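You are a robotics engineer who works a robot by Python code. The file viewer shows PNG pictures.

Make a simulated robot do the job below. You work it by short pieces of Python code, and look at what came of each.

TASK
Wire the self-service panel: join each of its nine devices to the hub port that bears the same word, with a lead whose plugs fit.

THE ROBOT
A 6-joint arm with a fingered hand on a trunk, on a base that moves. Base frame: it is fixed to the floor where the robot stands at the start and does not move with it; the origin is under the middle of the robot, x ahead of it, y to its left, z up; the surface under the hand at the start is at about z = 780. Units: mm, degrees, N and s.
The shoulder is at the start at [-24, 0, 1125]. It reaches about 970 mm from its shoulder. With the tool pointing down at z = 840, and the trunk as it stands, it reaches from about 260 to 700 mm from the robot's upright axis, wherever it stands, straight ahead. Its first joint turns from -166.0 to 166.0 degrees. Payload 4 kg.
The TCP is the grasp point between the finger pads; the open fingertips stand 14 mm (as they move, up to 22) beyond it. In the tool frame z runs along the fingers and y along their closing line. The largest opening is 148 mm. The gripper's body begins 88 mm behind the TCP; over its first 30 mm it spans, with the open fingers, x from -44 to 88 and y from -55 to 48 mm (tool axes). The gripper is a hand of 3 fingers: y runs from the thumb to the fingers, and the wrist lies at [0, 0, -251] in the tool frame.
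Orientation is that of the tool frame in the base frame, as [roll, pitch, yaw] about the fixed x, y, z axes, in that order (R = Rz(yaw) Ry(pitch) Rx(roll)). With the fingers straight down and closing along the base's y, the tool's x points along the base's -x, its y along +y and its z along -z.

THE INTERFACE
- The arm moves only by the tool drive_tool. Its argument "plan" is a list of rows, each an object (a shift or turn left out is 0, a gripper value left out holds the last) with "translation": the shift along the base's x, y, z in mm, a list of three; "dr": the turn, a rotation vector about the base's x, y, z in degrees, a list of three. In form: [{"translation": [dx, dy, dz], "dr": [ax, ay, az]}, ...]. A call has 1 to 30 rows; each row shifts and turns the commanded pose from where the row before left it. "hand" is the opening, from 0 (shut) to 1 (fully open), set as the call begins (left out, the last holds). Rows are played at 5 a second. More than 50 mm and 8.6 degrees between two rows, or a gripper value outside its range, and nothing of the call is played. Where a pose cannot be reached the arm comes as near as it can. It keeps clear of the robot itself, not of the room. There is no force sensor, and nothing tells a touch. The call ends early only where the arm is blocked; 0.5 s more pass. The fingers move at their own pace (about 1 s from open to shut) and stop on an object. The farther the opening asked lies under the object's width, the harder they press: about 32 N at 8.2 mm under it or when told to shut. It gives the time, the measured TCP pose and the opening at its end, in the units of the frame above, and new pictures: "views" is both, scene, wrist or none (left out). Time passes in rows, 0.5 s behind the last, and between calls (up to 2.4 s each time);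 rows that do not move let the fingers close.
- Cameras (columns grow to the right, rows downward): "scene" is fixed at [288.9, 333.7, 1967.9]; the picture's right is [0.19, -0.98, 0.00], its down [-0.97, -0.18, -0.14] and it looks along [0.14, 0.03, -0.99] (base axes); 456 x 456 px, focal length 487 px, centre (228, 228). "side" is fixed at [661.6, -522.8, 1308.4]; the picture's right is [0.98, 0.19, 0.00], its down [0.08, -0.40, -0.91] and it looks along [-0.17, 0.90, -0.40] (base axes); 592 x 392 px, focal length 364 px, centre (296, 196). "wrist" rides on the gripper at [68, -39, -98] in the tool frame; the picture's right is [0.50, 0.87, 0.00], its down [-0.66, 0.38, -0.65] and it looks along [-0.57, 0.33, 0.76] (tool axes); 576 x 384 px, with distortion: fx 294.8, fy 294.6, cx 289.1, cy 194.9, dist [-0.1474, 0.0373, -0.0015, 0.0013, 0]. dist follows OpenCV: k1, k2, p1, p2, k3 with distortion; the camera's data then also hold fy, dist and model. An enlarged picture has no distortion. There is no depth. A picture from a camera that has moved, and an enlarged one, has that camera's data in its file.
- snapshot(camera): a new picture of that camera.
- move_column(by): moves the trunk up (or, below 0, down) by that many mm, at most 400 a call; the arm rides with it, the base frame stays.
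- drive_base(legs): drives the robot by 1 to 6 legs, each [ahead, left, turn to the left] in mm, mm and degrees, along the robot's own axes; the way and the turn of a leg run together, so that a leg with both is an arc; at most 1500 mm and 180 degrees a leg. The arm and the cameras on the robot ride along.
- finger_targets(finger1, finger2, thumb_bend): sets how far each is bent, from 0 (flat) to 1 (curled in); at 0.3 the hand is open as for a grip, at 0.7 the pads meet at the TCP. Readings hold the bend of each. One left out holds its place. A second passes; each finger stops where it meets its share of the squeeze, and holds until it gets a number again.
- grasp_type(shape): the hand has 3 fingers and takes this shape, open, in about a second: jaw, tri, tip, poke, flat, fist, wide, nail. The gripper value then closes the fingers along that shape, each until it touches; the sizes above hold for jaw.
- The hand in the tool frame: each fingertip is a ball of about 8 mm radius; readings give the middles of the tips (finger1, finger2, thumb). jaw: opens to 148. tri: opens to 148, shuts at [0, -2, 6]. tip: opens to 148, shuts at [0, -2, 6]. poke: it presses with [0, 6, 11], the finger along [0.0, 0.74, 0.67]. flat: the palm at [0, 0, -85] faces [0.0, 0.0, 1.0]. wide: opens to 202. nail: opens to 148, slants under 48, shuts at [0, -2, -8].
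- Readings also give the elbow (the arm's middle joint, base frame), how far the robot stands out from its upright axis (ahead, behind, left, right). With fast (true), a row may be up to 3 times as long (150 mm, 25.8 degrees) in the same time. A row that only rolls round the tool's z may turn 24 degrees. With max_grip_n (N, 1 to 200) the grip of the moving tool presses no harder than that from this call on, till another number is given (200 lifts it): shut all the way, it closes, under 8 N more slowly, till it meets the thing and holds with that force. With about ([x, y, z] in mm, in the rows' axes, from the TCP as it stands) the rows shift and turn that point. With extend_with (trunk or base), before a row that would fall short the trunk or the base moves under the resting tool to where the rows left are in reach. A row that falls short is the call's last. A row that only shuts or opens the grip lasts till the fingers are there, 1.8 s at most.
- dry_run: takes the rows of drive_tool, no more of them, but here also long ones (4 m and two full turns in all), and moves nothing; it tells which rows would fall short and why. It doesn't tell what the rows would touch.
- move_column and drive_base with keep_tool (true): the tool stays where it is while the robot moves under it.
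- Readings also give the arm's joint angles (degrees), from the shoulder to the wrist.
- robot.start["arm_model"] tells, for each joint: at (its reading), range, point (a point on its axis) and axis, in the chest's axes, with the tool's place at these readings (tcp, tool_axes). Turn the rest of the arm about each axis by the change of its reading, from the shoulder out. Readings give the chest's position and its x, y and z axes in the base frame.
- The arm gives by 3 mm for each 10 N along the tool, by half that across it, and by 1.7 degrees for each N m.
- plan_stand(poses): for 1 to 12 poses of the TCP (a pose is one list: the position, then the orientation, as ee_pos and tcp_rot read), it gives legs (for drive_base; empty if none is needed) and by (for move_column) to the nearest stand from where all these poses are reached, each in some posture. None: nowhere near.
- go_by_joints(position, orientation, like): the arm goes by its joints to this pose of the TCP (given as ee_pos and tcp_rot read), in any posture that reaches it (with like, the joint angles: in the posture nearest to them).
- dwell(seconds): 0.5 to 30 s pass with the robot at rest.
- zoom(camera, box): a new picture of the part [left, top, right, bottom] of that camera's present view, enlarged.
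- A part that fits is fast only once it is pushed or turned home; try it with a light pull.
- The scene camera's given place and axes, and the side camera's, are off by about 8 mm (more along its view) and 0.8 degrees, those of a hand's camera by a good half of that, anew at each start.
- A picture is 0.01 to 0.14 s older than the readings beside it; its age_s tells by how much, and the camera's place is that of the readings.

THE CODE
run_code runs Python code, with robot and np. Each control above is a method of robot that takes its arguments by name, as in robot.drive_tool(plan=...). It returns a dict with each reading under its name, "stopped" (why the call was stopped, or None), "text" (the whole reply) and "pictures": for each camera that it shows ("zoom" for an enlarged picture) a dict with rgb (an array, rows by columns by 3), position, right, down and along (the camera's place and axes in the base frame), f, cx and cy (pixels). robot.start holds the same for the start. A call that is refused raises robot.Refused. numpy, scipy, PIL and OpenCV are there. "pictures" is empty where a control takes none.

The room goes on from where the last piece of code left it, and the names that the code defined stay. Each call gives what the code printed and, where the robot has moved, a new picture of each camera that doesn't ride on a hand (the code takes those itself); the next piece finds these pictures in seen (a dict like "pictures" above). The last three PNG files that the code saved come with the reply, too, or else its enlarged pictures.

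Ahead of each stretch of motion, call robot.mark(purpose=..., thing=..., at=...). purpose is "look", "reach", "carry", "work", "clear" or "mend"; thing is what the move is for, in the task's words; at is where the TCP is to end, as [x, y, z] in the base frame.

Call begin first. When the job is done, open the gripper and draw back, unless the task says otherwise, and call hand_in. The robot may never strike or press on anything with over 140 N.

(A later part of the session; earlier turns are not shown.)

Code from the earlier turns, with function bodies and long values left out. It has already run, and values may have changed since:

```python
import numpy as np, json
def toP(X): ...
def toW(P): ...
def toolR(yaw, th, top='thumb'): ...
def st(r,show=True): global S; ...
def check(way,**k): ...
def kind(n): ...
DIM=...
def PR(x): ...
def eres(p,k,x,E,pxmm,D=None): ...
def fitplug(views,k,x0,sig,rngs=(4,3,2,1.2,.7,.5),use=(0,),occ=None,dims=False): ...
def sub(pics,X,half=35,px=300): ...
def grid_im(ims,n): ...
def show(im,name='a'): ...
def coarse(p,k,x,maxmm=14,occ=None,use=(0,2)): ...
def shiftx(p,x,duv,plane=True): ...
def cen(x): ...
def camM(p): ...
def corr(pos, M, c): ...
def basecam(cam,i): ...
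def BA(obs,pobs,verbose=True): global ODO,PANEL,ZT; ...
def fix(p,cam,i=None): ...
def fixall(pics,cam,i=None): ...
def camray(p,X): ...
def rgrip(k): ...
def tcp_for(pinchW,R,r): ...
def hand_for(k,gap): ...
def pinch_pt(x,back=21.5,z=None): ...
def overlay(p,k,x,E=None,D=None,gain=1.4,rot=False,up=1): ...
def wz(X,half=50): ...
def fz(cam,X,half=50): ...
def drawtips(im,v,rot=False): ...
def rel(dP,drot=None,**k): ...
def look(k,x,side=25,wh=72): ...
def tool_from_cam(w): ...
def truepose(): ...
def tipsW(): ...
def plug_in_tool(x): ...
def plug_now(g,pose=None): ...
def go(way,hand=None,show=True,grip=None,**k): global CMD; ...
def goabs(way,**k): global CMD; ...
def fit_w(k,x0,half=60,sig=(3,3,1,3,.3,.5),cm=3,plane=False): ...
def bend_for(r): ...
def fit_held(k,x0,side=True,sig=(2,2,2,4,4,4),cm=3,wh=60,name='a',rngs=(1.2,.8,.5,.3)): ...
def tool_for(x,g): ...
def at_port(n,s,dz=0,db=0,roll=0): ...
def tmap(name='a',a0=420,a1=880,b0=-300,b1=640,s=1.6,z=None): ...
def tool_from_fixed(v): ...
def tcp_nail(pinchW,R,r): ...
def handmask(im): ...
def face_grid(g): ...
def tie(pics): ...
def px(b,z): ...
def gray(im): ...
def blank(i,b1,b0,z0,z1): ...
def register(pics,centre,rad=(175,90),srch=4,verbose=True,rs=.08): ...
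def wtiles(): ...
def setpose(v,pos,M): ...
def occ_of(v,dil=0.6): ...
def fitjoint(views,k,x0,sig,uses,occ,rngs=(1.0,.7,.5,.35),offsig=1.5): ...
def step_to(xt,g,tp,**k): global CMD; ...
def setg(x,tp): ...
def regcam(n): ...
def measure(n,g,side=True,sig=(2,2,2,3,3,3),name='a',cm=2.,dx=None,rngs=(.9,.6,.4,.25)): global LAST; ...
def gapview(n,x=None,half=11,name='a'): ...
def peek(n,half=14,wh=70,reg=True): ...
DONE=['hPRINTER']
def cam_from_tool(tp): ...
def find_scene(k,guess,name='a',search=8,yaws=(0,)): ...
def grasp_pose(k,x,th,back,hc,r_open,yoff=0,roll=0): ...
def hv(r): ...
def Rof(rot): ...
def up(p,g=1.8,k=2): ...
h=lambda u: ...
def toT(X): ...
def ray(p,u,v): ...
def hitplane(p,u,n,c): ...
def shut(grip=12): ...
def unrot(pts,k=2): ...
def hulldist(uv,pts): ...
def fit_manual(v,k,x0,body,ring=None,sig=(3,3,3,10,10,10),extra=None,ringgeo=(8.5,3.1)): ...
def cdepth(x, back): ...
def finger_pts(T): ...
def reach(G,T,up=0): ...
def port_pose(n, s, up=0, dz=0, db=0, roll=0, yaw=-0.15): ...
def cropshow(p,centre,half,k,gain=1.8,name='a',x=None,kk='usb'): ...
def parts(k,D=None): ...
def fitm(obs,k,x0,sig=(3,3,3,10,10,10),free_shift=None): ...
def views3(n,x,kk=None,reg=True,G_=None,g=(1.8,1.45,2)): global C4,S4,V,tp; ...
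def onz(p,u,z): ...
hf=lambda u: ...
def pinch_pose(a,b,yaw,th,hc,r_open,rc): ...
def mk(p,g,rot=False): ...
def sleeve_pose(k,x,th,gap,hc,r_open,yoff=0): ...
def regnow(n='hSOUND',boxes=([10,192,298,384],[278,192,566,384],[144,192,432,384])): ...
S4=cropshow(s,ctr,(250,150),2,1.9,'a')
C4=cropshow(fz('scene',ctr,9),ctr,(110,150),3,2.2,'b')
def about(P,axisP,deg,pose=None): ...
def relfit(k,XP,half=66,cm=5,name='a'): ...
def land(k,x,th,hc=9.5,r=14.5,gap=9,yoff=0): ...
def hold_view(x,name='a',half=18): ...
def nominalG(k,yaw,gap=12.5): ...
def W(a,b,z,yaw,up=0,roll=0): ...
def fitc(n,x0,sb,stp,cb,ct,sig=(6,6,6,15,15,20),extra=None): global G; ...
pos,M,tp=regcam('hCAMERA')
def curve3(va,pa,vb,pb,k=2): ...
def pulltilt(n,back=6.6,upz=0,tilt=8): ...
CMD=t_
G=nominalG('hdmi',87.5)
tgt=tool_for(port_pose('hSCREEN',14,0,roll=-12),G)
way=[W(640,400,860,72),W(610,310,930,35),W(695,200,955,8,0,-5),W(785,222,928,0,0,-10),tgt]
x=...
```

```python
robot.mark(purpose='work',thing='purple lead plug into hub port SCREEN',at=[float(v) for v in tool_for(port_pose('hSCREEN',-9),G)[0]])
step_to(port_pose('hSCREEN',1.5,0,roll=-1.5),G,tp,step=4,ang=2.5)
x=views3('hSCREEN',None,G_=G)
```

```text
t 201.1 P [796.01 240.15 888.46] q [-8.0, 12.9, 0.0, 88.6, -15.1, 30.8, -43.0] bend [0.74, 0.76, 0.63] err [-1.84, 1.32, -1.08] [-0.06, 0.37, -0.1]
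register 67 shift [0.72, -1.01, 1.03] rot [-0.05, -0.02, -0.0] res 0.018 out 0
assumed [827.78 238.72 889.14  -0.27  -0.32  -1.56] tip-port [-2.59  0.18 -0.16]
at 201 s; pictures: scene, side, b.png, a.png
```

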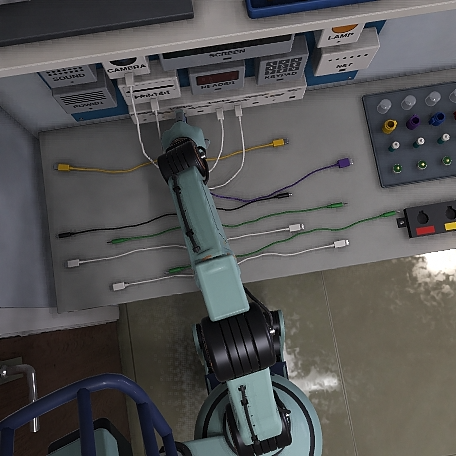

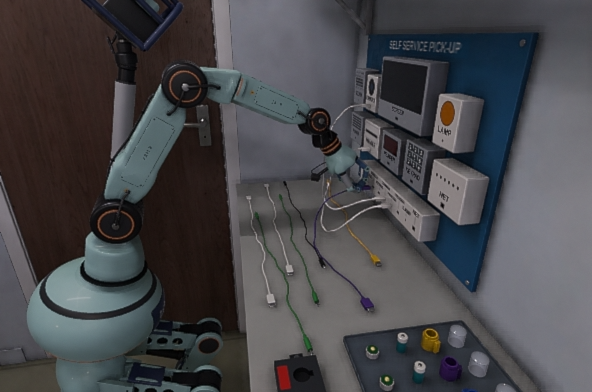

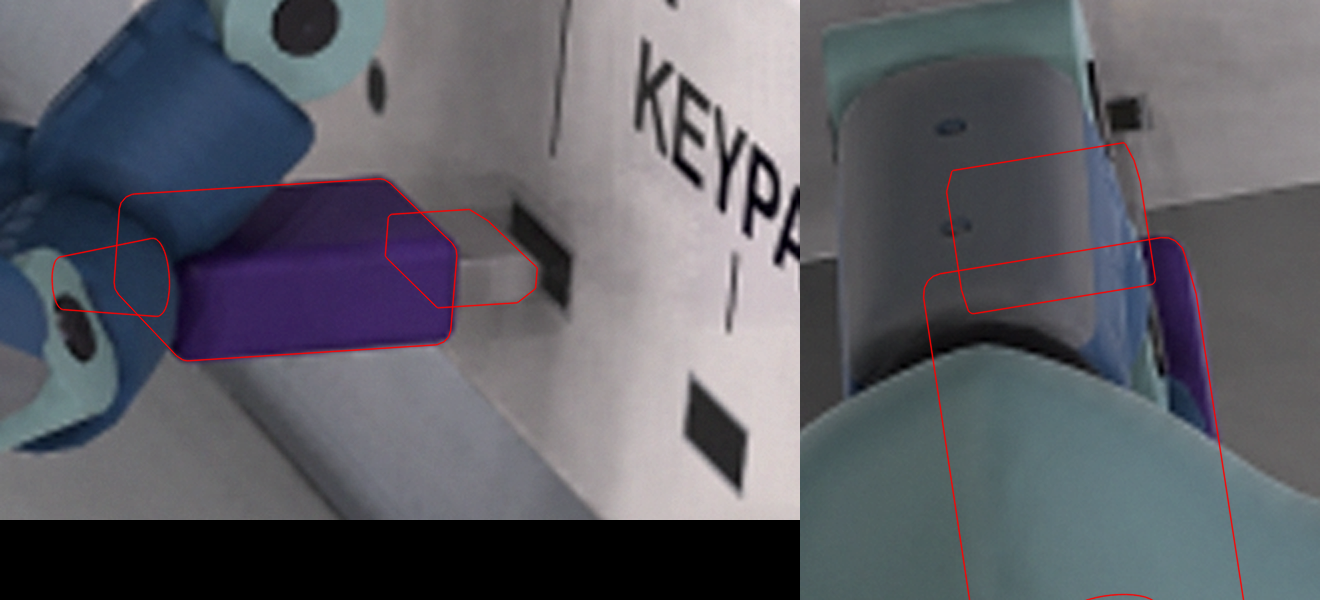

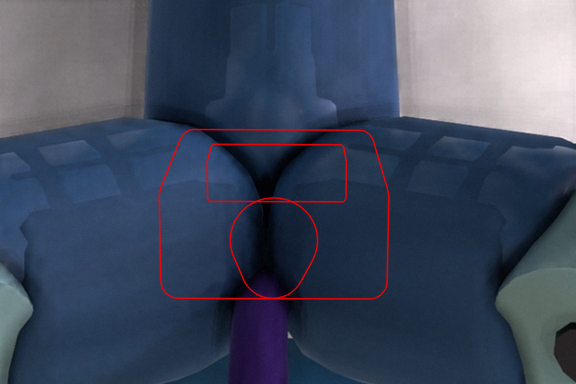

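```python
CMD=tp
rel([6.8,-0.2,-0.6],[1.3,0,0],step=3.5,ang=2)
x=views3('hSCREEN',None,G_=G)
```

```text
t 201.8 P [801.14 238.72 888.56] q [-7.2, 13.6, 0.0, 87.6, -11.9, 30.6, -45.7] bend [0.74, 0.76, 0.63] err [-2.42, -0.17, -0.44] [-0.03, -0.05, -0.01]
register 60 shift [0.87, -0.97, 0.68] rot [-0.03, 0.03, -0.03] res 0.021 out 0
assumed [833.05 237.47 888.88  -0.23  -0.24  -0.32] tip-port [ 2.68 -1.06 -0.4 ]
at 202 s; pictures: scene, side, b.png, a.png
```

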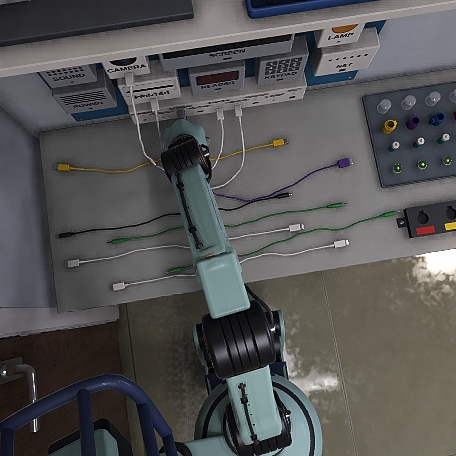

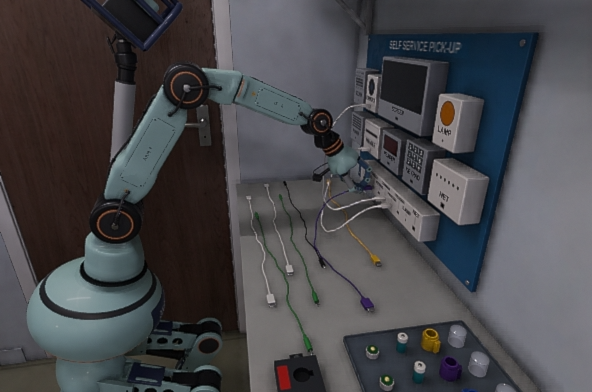

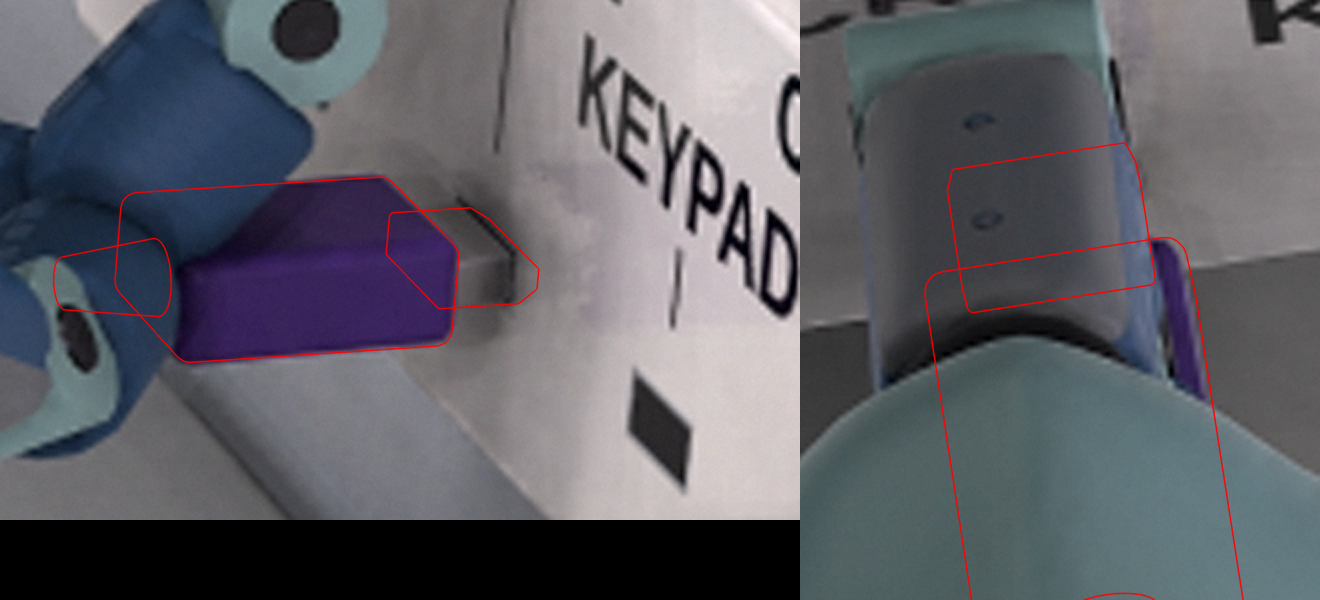

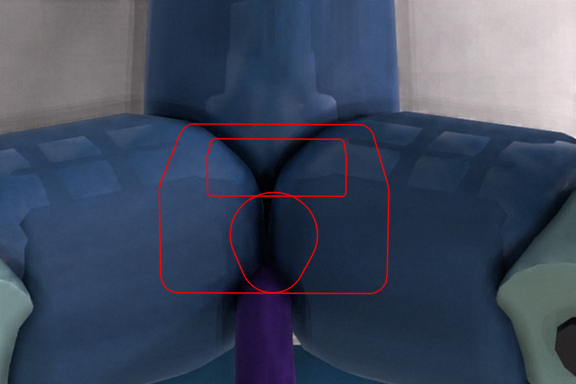

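```python
rel([10.3,0.8,-0.8],step=3.5)
x=views3('hSCREEN',port_pose('hSCREEN',-9))
print(toP(tp[0]),toP(tp[0]-CMD[0]),plug_now(G,tp))
```

```text
t 202.7 P [808.06 239.16 889.58] q [-7.2, 14.9, 0.0, 85.5, -11.6, 31.5, -46.0] bend [0.74, 0.76, 0.63] err [-5.8, -0.53, 1.38] [-0.04, -0.11, 0.02]
register 52 shift [1.4, -0.41, -0.06] rot [0.02, -0.03, 0.01] res 0.017 out 0
assumed [839.37 238.51 889.24  -0.15   0.     0.  ] tip-port [ 9. -0.  0.]
[809.45 238.69 889.49] [-4.41 -1.    1.29] [840.47 238.32 889.07  -0.27  -0.24  -0.3 ]
at 203 s; pictures: scene, side, b.png, a.png
```

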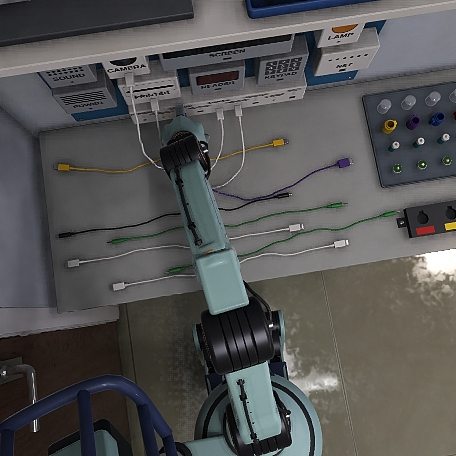

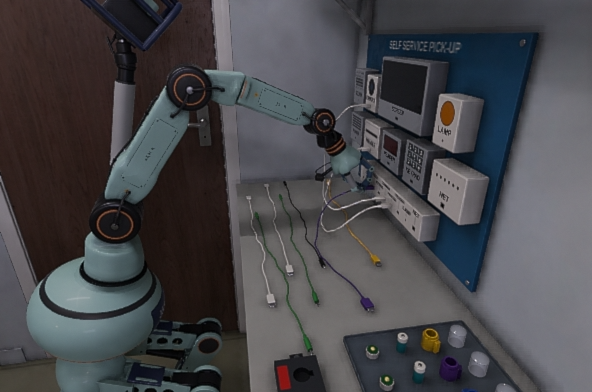

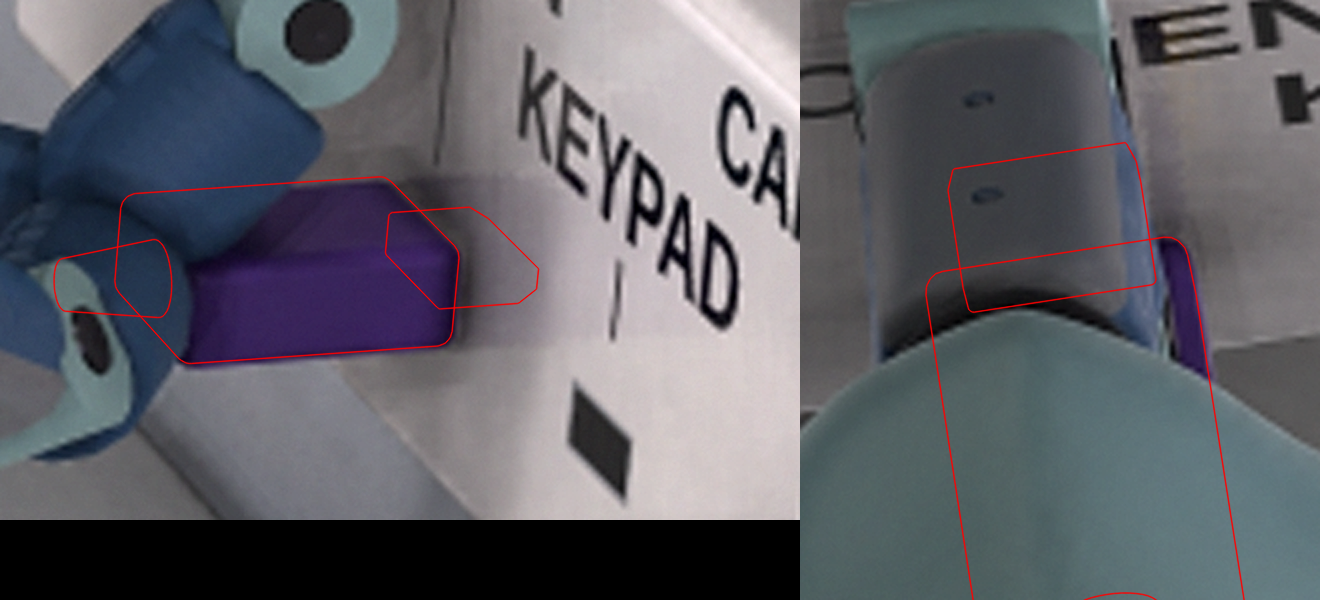

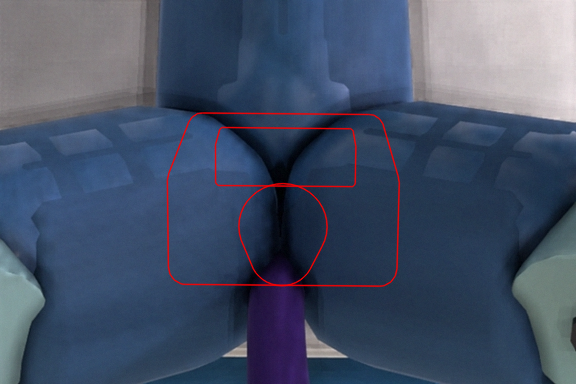

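```python
t_=pulltilt('hSCREEN',6.4,1.3)
print(toP(t_[0]),S['fingertips'])
XP,im=find_scene('hdmi',(685,-160,-80),name='a',search=14,yaws=(-16,-8,0,8,16))
```

```text
register 47 shift [0.66, -1.06, -0.72] rot [-0.01, 0.01, -0.04] res 0.012 out 0
tcp-cmd [ 0.78 -0.72 -0.25]
[808.57 238.97 889.99] [[7.9, 4.7, -7.5], [-4.7, 3.2, -9.2], [-0.3, -9.7, -6.7]]
scene [ 687.77 -157.94  784.52  -84.87   -0.     -0.  ] 0.35
at 204 s; pictures: scene, side, b.png, a.png
```

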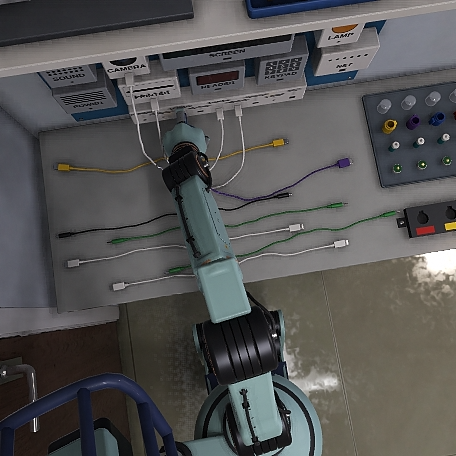

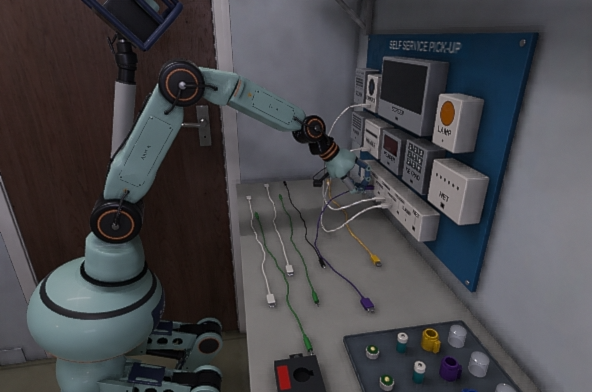

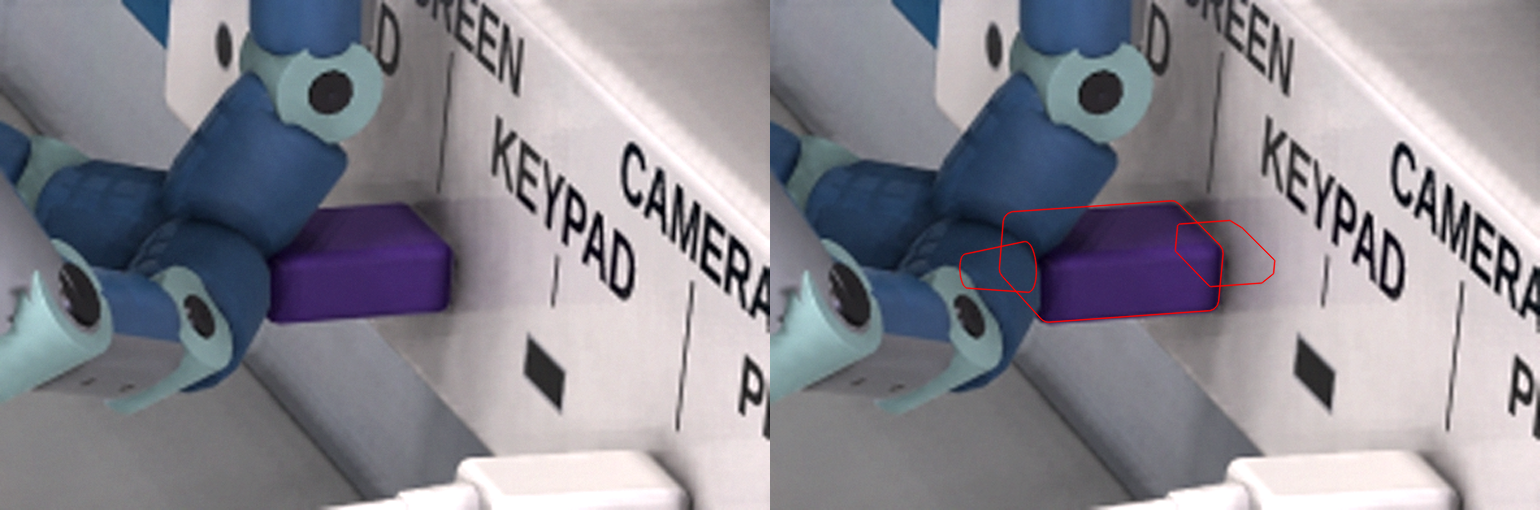

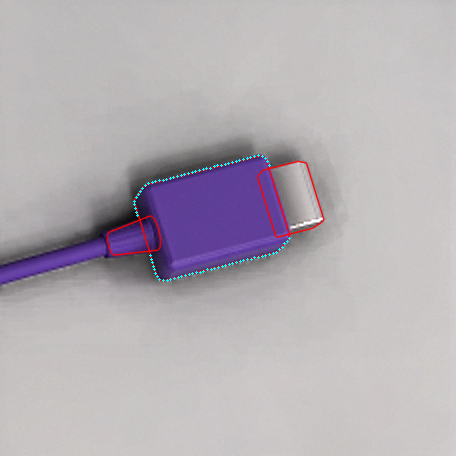

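```python
CMD=t_;DONE.append('hSCREEN')
KK='hdmi'
pg,Rg=sleeve_pose('hdmi',XP,34,19,9.5,14.5);pre=pg+[0,0,19]
p1=(CMD[0]+toW([-24,0,16]),CMD[1])
way=[p1,(toW([762,222,952]),toolR(-8,40,'f2')),(toW([715,90,955]),toolR(-45,36,'f2')),(toW([690,-60,880]),toolR(-76,34,'f2')),(pre,Rg)]
np.set_printoptions(linewidth=200,precision=1,suppress=True)
print(check(way,step=42,ang=7.5))
np.set_printoptions(precision=2)
print(toP(pre))
tmap('a')
```

```text
[[  -8.1    8.4   97.7  -23.9   18.7  -33.4    0.   788.7  239.8  901.8  616.9  242.9 1084.7]
 [  -8.9    4.2   96.3  -24.1   27.3  -29.6    0.   768.1  230.4  940.2  603.4  245.8 1129. ]
 [  -8.8    3.1   95.   -26.8   33.   -22.6    0.   758.2  212.   952.6  601.3  243.7 1146. ]
 [  -8.2    2.8   94.9  -30.7   36.5  -14.2    0.   750.   189.5  953.7  600.5  239.1 1149.1]
 [  -7.     2.6   94.7  -33.1   40.1   -7.6    0.   740.9  164.4  954.4  601.2  231.  1152. ]
 [  -5.4    2.6   94.1  -34.3   43.7   -2.2    0.   731.4  137.5  954.8  603.4  219.6 1154.5]
 [  -3.3    2.9   93.3  -34.8   47.2    2.1    0.   721.6  109.3  955.   607.2  205.3 1156.7]
 [  -0.9    3.6   92.2  -34.8   50.3    6.     0.   711.9   80.   954.3  612.2  188.1 1157.7]
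 [   2.4    5.    91.5  -34.8   51.8    9.9    0.   704.1   45.9  944.5  619.5  164.1 1149.1]
 [   6.2    7.6   90.7  -34.7   52.3   13.8    0.   698.2    8.6  926.2  629.8  134.9 1132. ]
 [   9.8   11.1   89.2  -34.7   52.7   17.9    0.   693.7  -28.1  903.3  642.3  104.3 1110.3]
 [  12.8   15.1   86.9  -34.5   53.8   22.2    0.   689.9  -60.5  879.6  656.1   75.7 1087.7]
 [  15.4   18.4   86.4  -35.    52.1   24.8    0.   686.9  -88.2  852.5  661.9   50.  1060.6]
 [  17.5   22.5   85.4  -35.9   50.4   28.1    0.   685.  -113.1  819.4  668.9   26.4 1027.5]
 [  18.2   24.3   84.8  -36.3   49.9   29.6    0.   684.6 -122.3  805.2  672.    17.5 1013.3]]
[ 684.57 -122.27  805.19]
at 204 s; pictures: a.png
```

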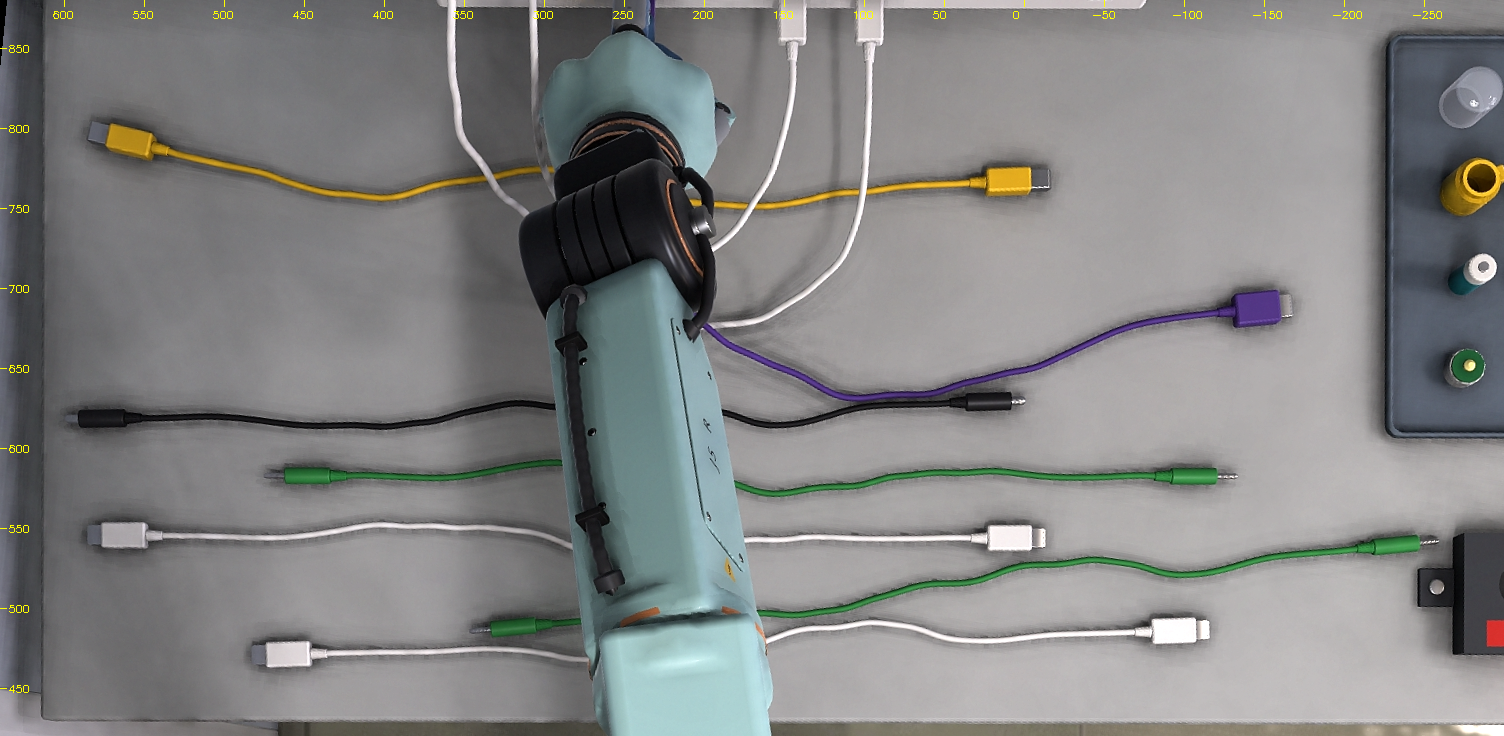

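```python
robot.mark(purpose='clear',thing='purple lead plug in hub port SCREEN',at=[float(v) for v in p1[0]])
go([p1],hand=hv(14.5),step=14)
robot.mark(purpose='reach',thing='purple lead, second plug',at=[float(v) for v in pg])
go(way[1:],step=42,ang=7.5)
XP2,im=find_scene('hdmi',(XP[0],XP[1],XP[3]),name=None)
x=relfit('hdmi',XP)
s=gapview('hSCREEN',name='b')
```

```text
t 205.3 P [781.67 239.78 906.16] q [-8.1, 7.4, 0.0, 98.2, -23.0, 19.3, -34.3] bend [0.72, 0.72, 0.59] err [-2.9, 0.81, 0.17] [0.05, -0.03, 0.08]
t 208.4 P [ 684.11 -120.5   805.26] q [18.1, 24.0, 0.0, 85.0, -36.6, 49.8, 29.7] bend [0.71, 0.72, 0.59] err [-0.46, 1.77, 0.07] [-0.26, -0.03, 0.23]
scene [ 688.36 -162.1   784.52  -83.72    0.     -0.  ] 0.23
plug in the command frame [ 687.93 -155.95  785.57  -84.47   -0.23   -0.29] minus scene [0.17 1.99 1.05 0.4 ] 45
at 208 s; pictures: scene, side, a.png, b.png
```

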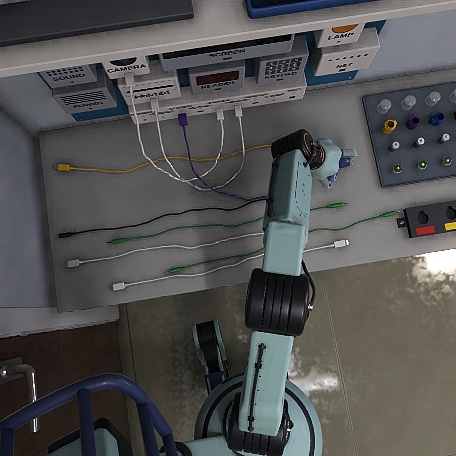

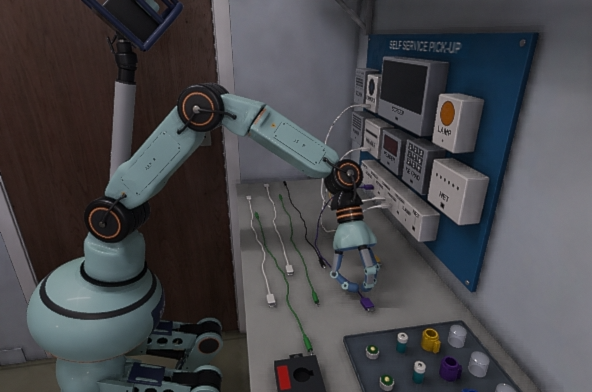

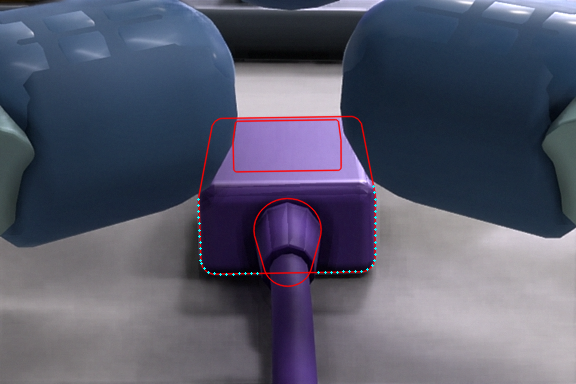

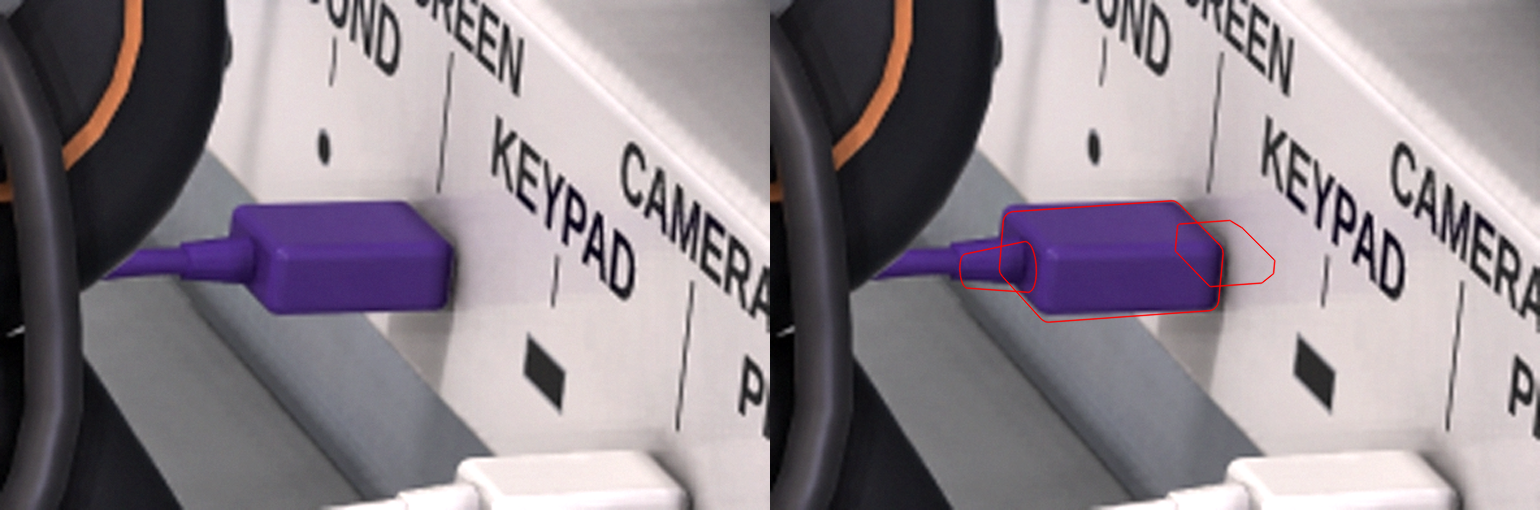

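```python
go(land('hdmi',x,34.5,hc=9.5,gap=10.5),step=6,ang=3.5)
shut(12)
G=nominalG('hdmi',x[3])
robot.mark(purpose='carry',thing='purple lead, second plug to device SCREEN',at=[float(v) for v in tool_for(port_pose('SCREEN',14),G)[0]])
rel([0,3,22],step=9)
hold_view(plug_now(G,CMD));print(S['fingertips'])
```

```text
t 209.7 P [ 682.87 -126.44  787.41] q [18.4, 25.5, 0.0, 86.0, -38.4, 47.6, 31.2] bend [0.72, 0.72, 0.59] err [-2.44, 2.34, 0.43] [-0.24, 0.17, 0.37]
t 210.9 tips [[8.5, 6.2, -6.5], [-5.0, 2.8, -10.2], [-0.4, -9.2, -8.1]] [0.73, 0.76, 0.63] None
t 212.1 P [ 683.83 -125.39  809.48] q [18.3, 23.8, 0.0, 84.8, -37.0, 49.8, 29.0] bend [0.73, 0.76, 0.63] err [-1.47, 0.39, 0.5] [-0.22, 0.11, 0.37]
[[8.5, 6.2, -6.5], [-5.0, 2.8, -10.2], [-0.4, -9.2, -8.1]]
at 212 s; pictures: scene, side, a.png
```

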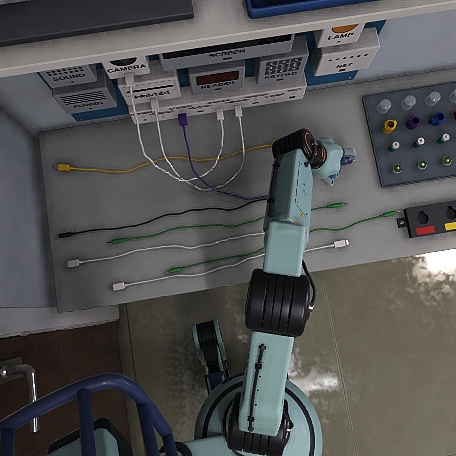

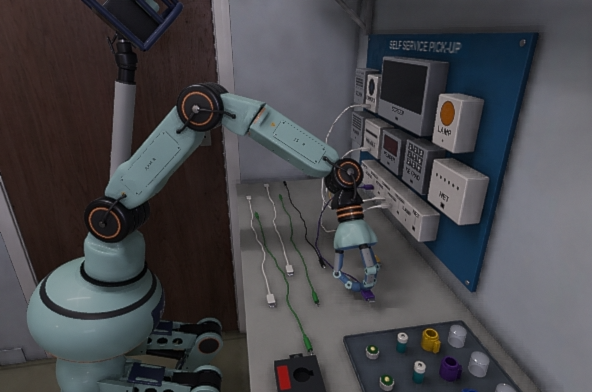

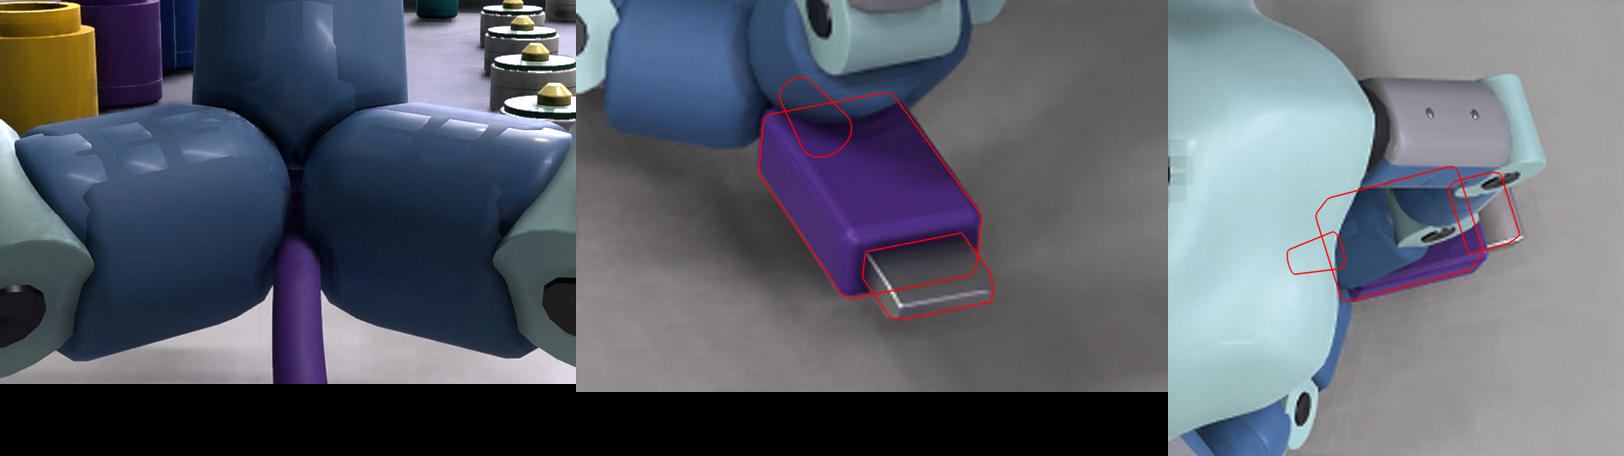

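```python
print(toP(seen['scene']['position']),toP(seen['side']['position']))
for r_ in(-10,0,10):
    p,R=tool_for(port_pose('SCREEN',14,0,roll=r_),G);c=toP(seen['scene']['position'])
    # lateral offset of the sight line from the hand's middle plane, 50 mm over the plug
    t,Rp=PR(port_pose('SCREEN',14,0,roll=r_));d=seen['scene']['position']-t;d/=np.linalg.norm(d);print(r_,np.degrees(np.arctan2(d@Rp[:,1],d@Rp[:,2])))
for r_ in(-11,):
    t,Rp=PR(port_pose('hSCREEN',14,0,roll=r_));d=seen['scene']['position']-t;d/=np.linalg.norm(d);print('hub',r_,np.degrees(np.arctan2(d@Rp[:,1],d@Rp[:,2])))
way=[W(675,-120,880,-75),W(690,-25,1000,-45),W(750,95,1100,-14,0,4),tool_for(port_pose('SCREEN',14,0,roll=8),G)]
np.set_printoptions(precision=1);print(check(way,step=32,ang=5.5));np.set_printoptions(precision=2)
```

```text
[ 388.35  209.77 1967.9 ] [ 433.59 -723.21 1308.4 ]
-10 -4.736575871073579
0 5.26342412892642
10 15.263424128926419
hub -11 -12.58606424230904
[[  18.2   21.5   86.5  -36.3   49.5   27.2    0.   680.4 -118.7  824.7  661.9   22.2 1031.6]
 [  17.7   16.9   89.3  -35.4   49.2   23.3    0.   672.6 -105.4  852.4  645.5   34.1 1059.3]
 [  17.    13.    91.1  -34.2   49.3   19.2    0.   667.4  -91.9  878.2  631.8   45.7 1085.1]
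 [  16.5    9.3   92.8  -32.6   48.4   13.5    0.   664.6  -78.   901.9  616.9   55.9 1108.7]
 [  16.     5.8   94.1  -30.5   47.8    7.3    0.   662.4  -63.1  924.4  602.6   65.8 1131.3]
 [  15.4    2.7   94.9  -28.1   47.4    0.9    0.   661.3  -47.6  946.   589.8   75.3 1152.8]
 [  14.7    0.1   94.9  -25.3   47.4   -5.7    0.   661.8  -31.6  966.6  579.2   84.1 1173.4]
 [  14.    -1.9   94.3  -22.3   47.8  -12.4    0.   664.3  -15.6  986.3  571.4   92.  1193.2]
 [  13.4   -3.3   92.8  -18.9   48.6  -19.3    0.   669.4    0.2 1005.4  566.7   98.3 1212.4]
 [  12.9   -4.1   90.6  -14.7   49.6  -26.3    0.   676.3   17.1 1024.9  563.9  103.2 1232.2]
 [  12.2   -4.5   87.8  -10.6   51.3  -32.9    0.   684.3   35.3 1044.4  563.4  108.5 1251.9]
 [  11.5   -4.3   84.5   -6.8   53.2  -39.1    0.   693.3   54.1 1063.1  565.1  113.7 1270.5]
 [  10.7   -3.7   80.9   -3.1   55.3  -45.     0.   702.9   72.9 1079.9  568.6  118.2 1287.1]
 [  10.1   -2.7   77.2    0.6   57.4  -50.6    0.   713.    90.9 1094.   574.   121.5 1300.7]
 [   9.9   -1.1   73.5    4.7   59.5  -56.3    0.   724.   107.2 1104.4  581.9  121.9 1310.8]
 [  10.4    2.8   66.7    9.6   62.8  -62.     0.   745.2  118.8 1112.7  601.9  115.6 1318.7]
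 [  11.1    8.9   56.8   14.2   67.5  -67.     0.   773.5  127.2 1119.   630.6  106.  1324.2]
 [  11.3   11.7   52.2   15.9   69.8  -68.7    0.   785.1  130.4 1120.8  642.9  101.9 1325.6]]
at 212 s; pictures: none, as the robot has not moved
```

```python
way[-1]=tool_for(port_pose('SCREEN',14,0,roll=7),G)
go(way,step=32,ang=5.5)
x=views3('SCREEN',None,G_=G);print(S['fingertips'])
```

```text
t 216.1 P [ 783.94  130.67 1120.23] q [10.9, 11.6, 0.0, 51.9, 14.8, 69.9, -68.4] bend [0.73, 0.76, 0.63] err [-1.19, 0.29, -0.56] [0.2, 0.05, -0.07]
register 159 shift [0.08, -0.33, 1.01] rot [-0.07, 0.04, -0.06] res 0.07 out 4
assumed [ 815.01  130.49 1119.95   -0.17    0.02    7.16] tip-port [-15.07   0.01   0.62]
[[8.5, 6.2, -6.5], [-5.0, 2.8, -10.2], [-0.4, -9.2, -8.1]]
at 216 s; pictures: scene, side, b.png, a.png
```

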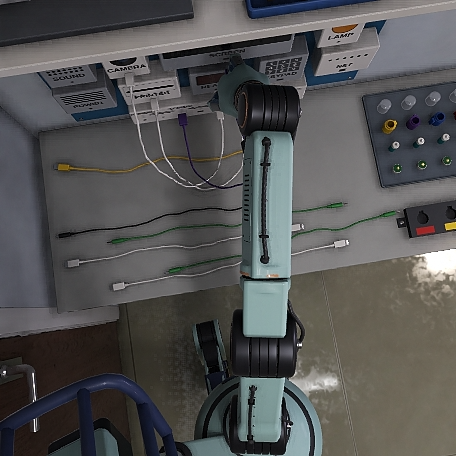

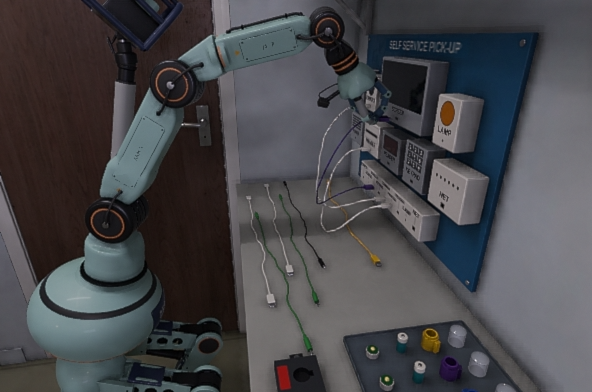

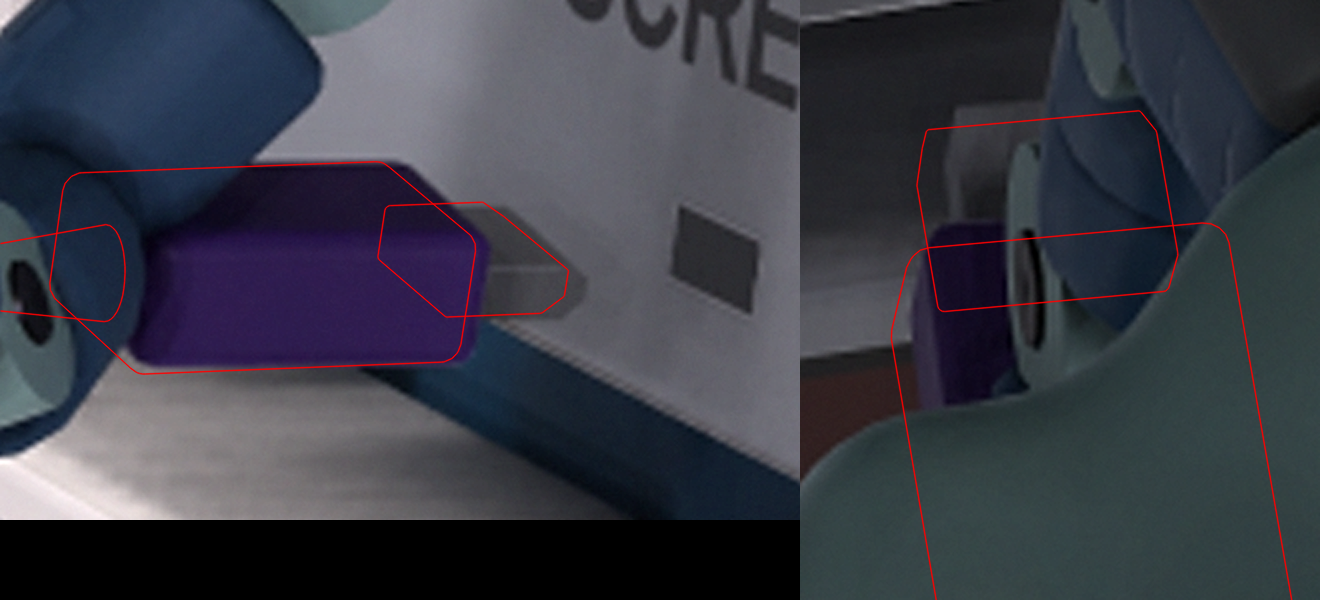

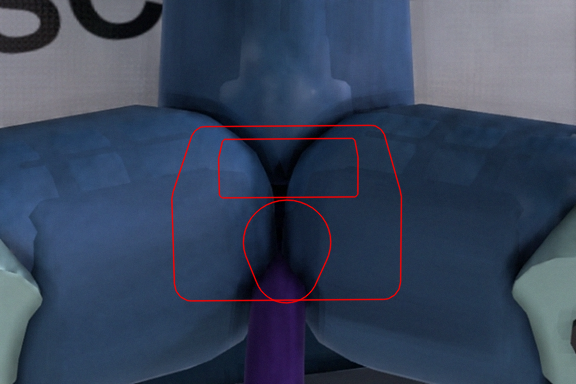

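```python
x=fitc('SCREEN',x,[(260,162),(330,161),(392,162),(440,192),(470,221),(488,252),(482,310),(476,345),(450,364),(350,365),(250,365),(160,365),(130,350)],
 [(482,206),(540,232),(575,262),(586,283),(540,318),(500,318)],
 [(914,345),(920,392),(922,282),(928,242),(960,225),(1000,221)],[(980,105),(1030,101),(950,125),(944,165)])
im=np.zeros((600,1320,3),np.uint8);im[:520,:800]=overlay(S4,'hdmi',x,gain=2.6);im[:,800:]=overlay(C4,'hdmi',x,gain=3);show(im,'b')
```

```text
fit [ 815.89  128.96 1120.09   -2.64   -1.11    7.46    0.09   -0.03   -0.02    0.1 ] sd [0.29 0.3  0.32 0.81 0.42 0.65] 
 res [0.2, 0.3, -0.2, 0.1, 0.0, -1.1, 0.3, 0.4, 0.2, 0.2, -0.1, -0.4, 0.0, -0.2, -0.2, 0.4, 0.2, 0.1, -0.0, 0.4, 0.4, -1.1, -0.1, -0.8, -0.1, 0.4, 0.8, 0.2, -0.0]
tips [[-39.5, 9.4, 3.5], [-33.1, 0.0, 12.3], [-39.7, -8.4, 4.9]] theta_eff 35.3 knuckles [-17.8 -15.2]
tip end - port [-14.21  -1.91   0.57]
at 216 s; pictures: b.png
```

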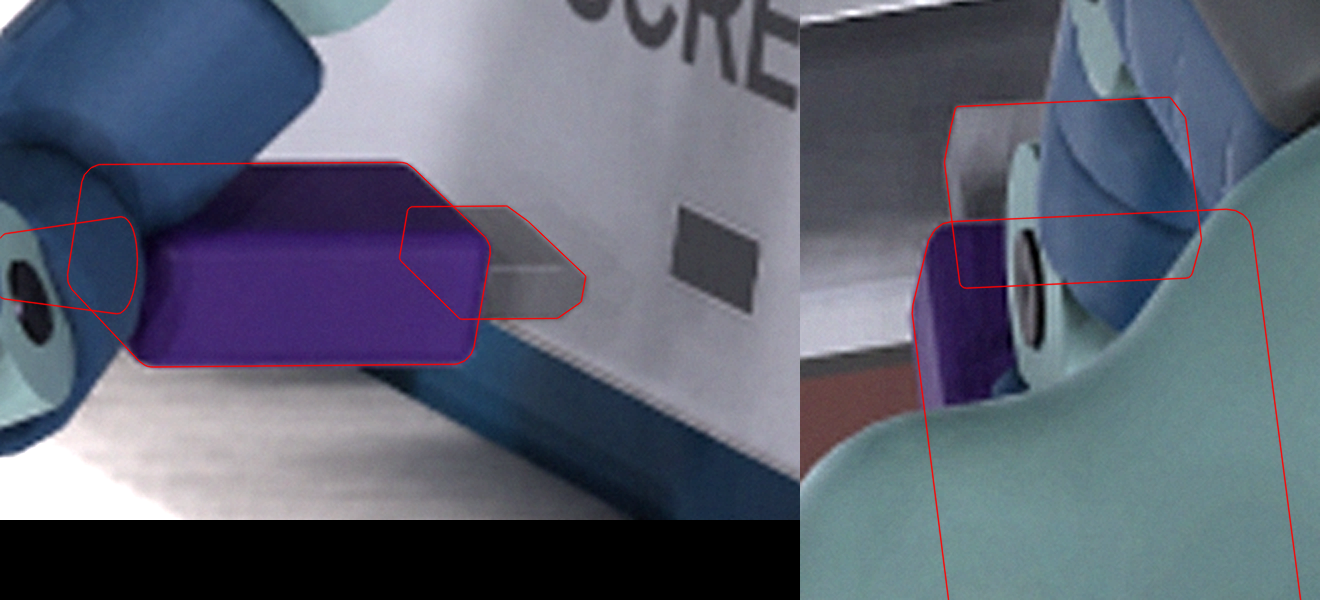

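```python
robot.mark(purpose='work',thing='purple lead plug into device SCREEN',at=[float(v) for v in tool_for(port_pose('SCREEN',-9),G)[0]])
step_to(port_pose('SCREEN',1.3,0,roll=0.5),G,tp,step=4,ang=2.5)
x=views3('SCREEN',None,G_=G,g=(2.3,2.6,2))
```

```text
t 217.5 P [ 797.14  132.9  1119.67] q [8.2, 13.1, 0.0, 49.6, 8.5, 68.8, -70.7] bend [0.73, 0.76, 0.63] err [0.23, 2.28, -0.35] [0.02, 0.01, 0.37]
register 119 shift [0.07, -2.15, 0.04] rot [-0.01, -0.04, -0.05] res 0.08 out 4
assumed [ 829.09  130.71 1119.05    0.2     0.      0.46] tip-port [-0.99  0.29 -0.29]
at 218 s; pictures: scene, side, b.png, a.png
```

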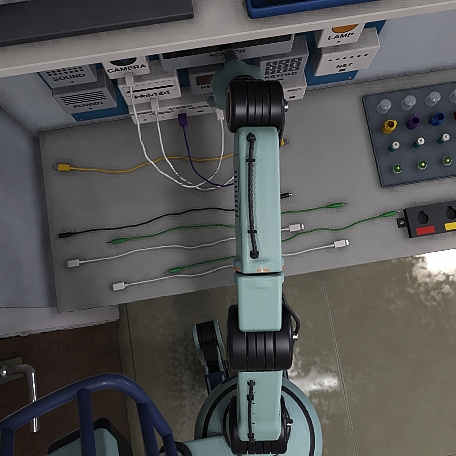

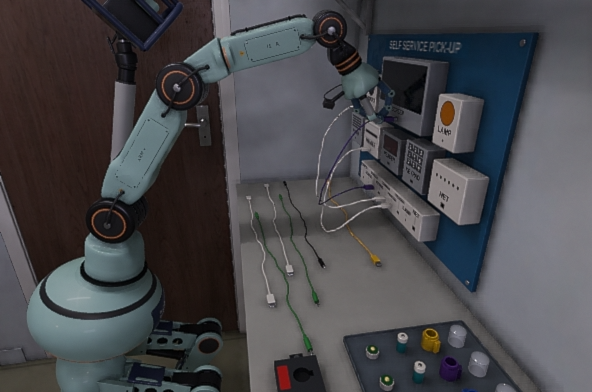

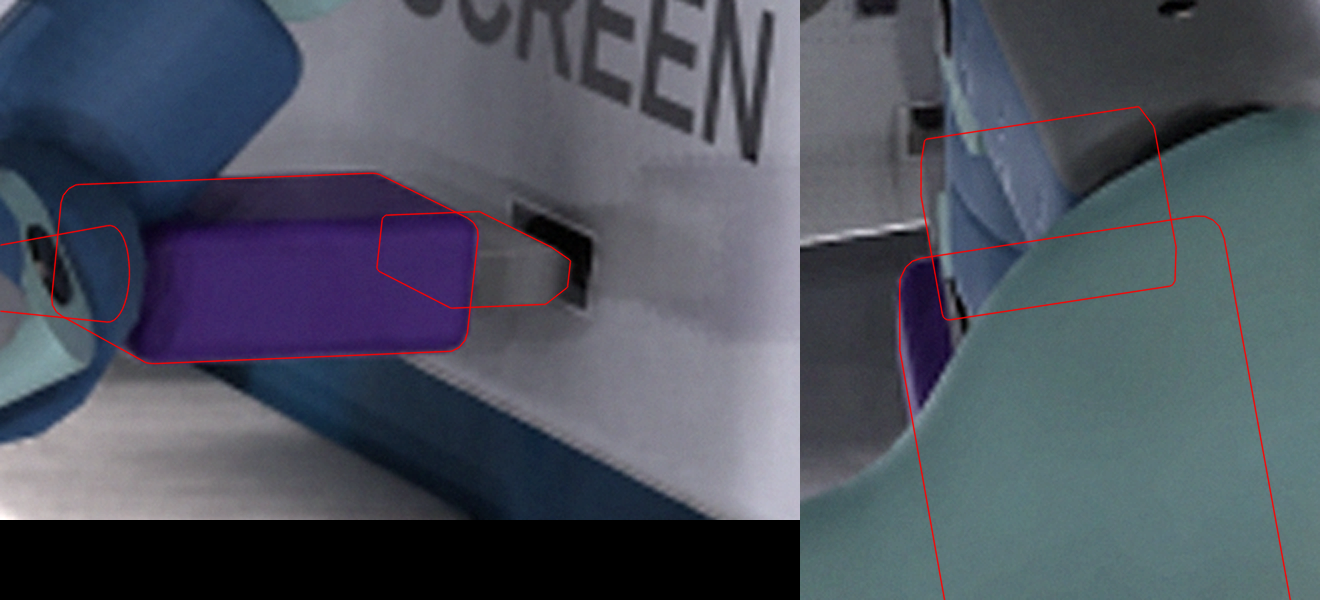

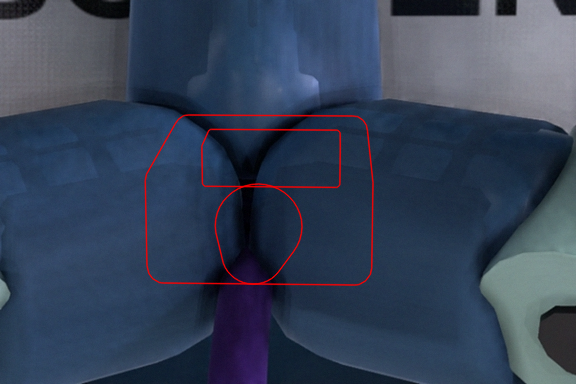

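```python
CMD=tp
rel([5.0,-0.3,-0.1],step=3.5,ang=2)
x=views3('SCREEN',None,G_=G,g=(2.3,2.6,2))
```

```text
t 218.4 P [ 800.21  131.3  1119.8 ] q [8.1, 14.2, 0.0, 47.8, 8.4, 69.5, -70.4] bend [0.73, 0.76, 0.63] err [-2.0, 0.94, 0.17] [0.09, -0.0, -0.15]
register 100 shift [0.82, -1.04, 0.03] rot [0.04, 0.06, -0.08] res 0.088 out 3
assumed [ 832.88  130.4  1119.05    0.13   -0.03    0.48] tip-port [ 2.8  -0.03 -0.29]
at 218 s; pictures: scene, side, b.png, a.png
```

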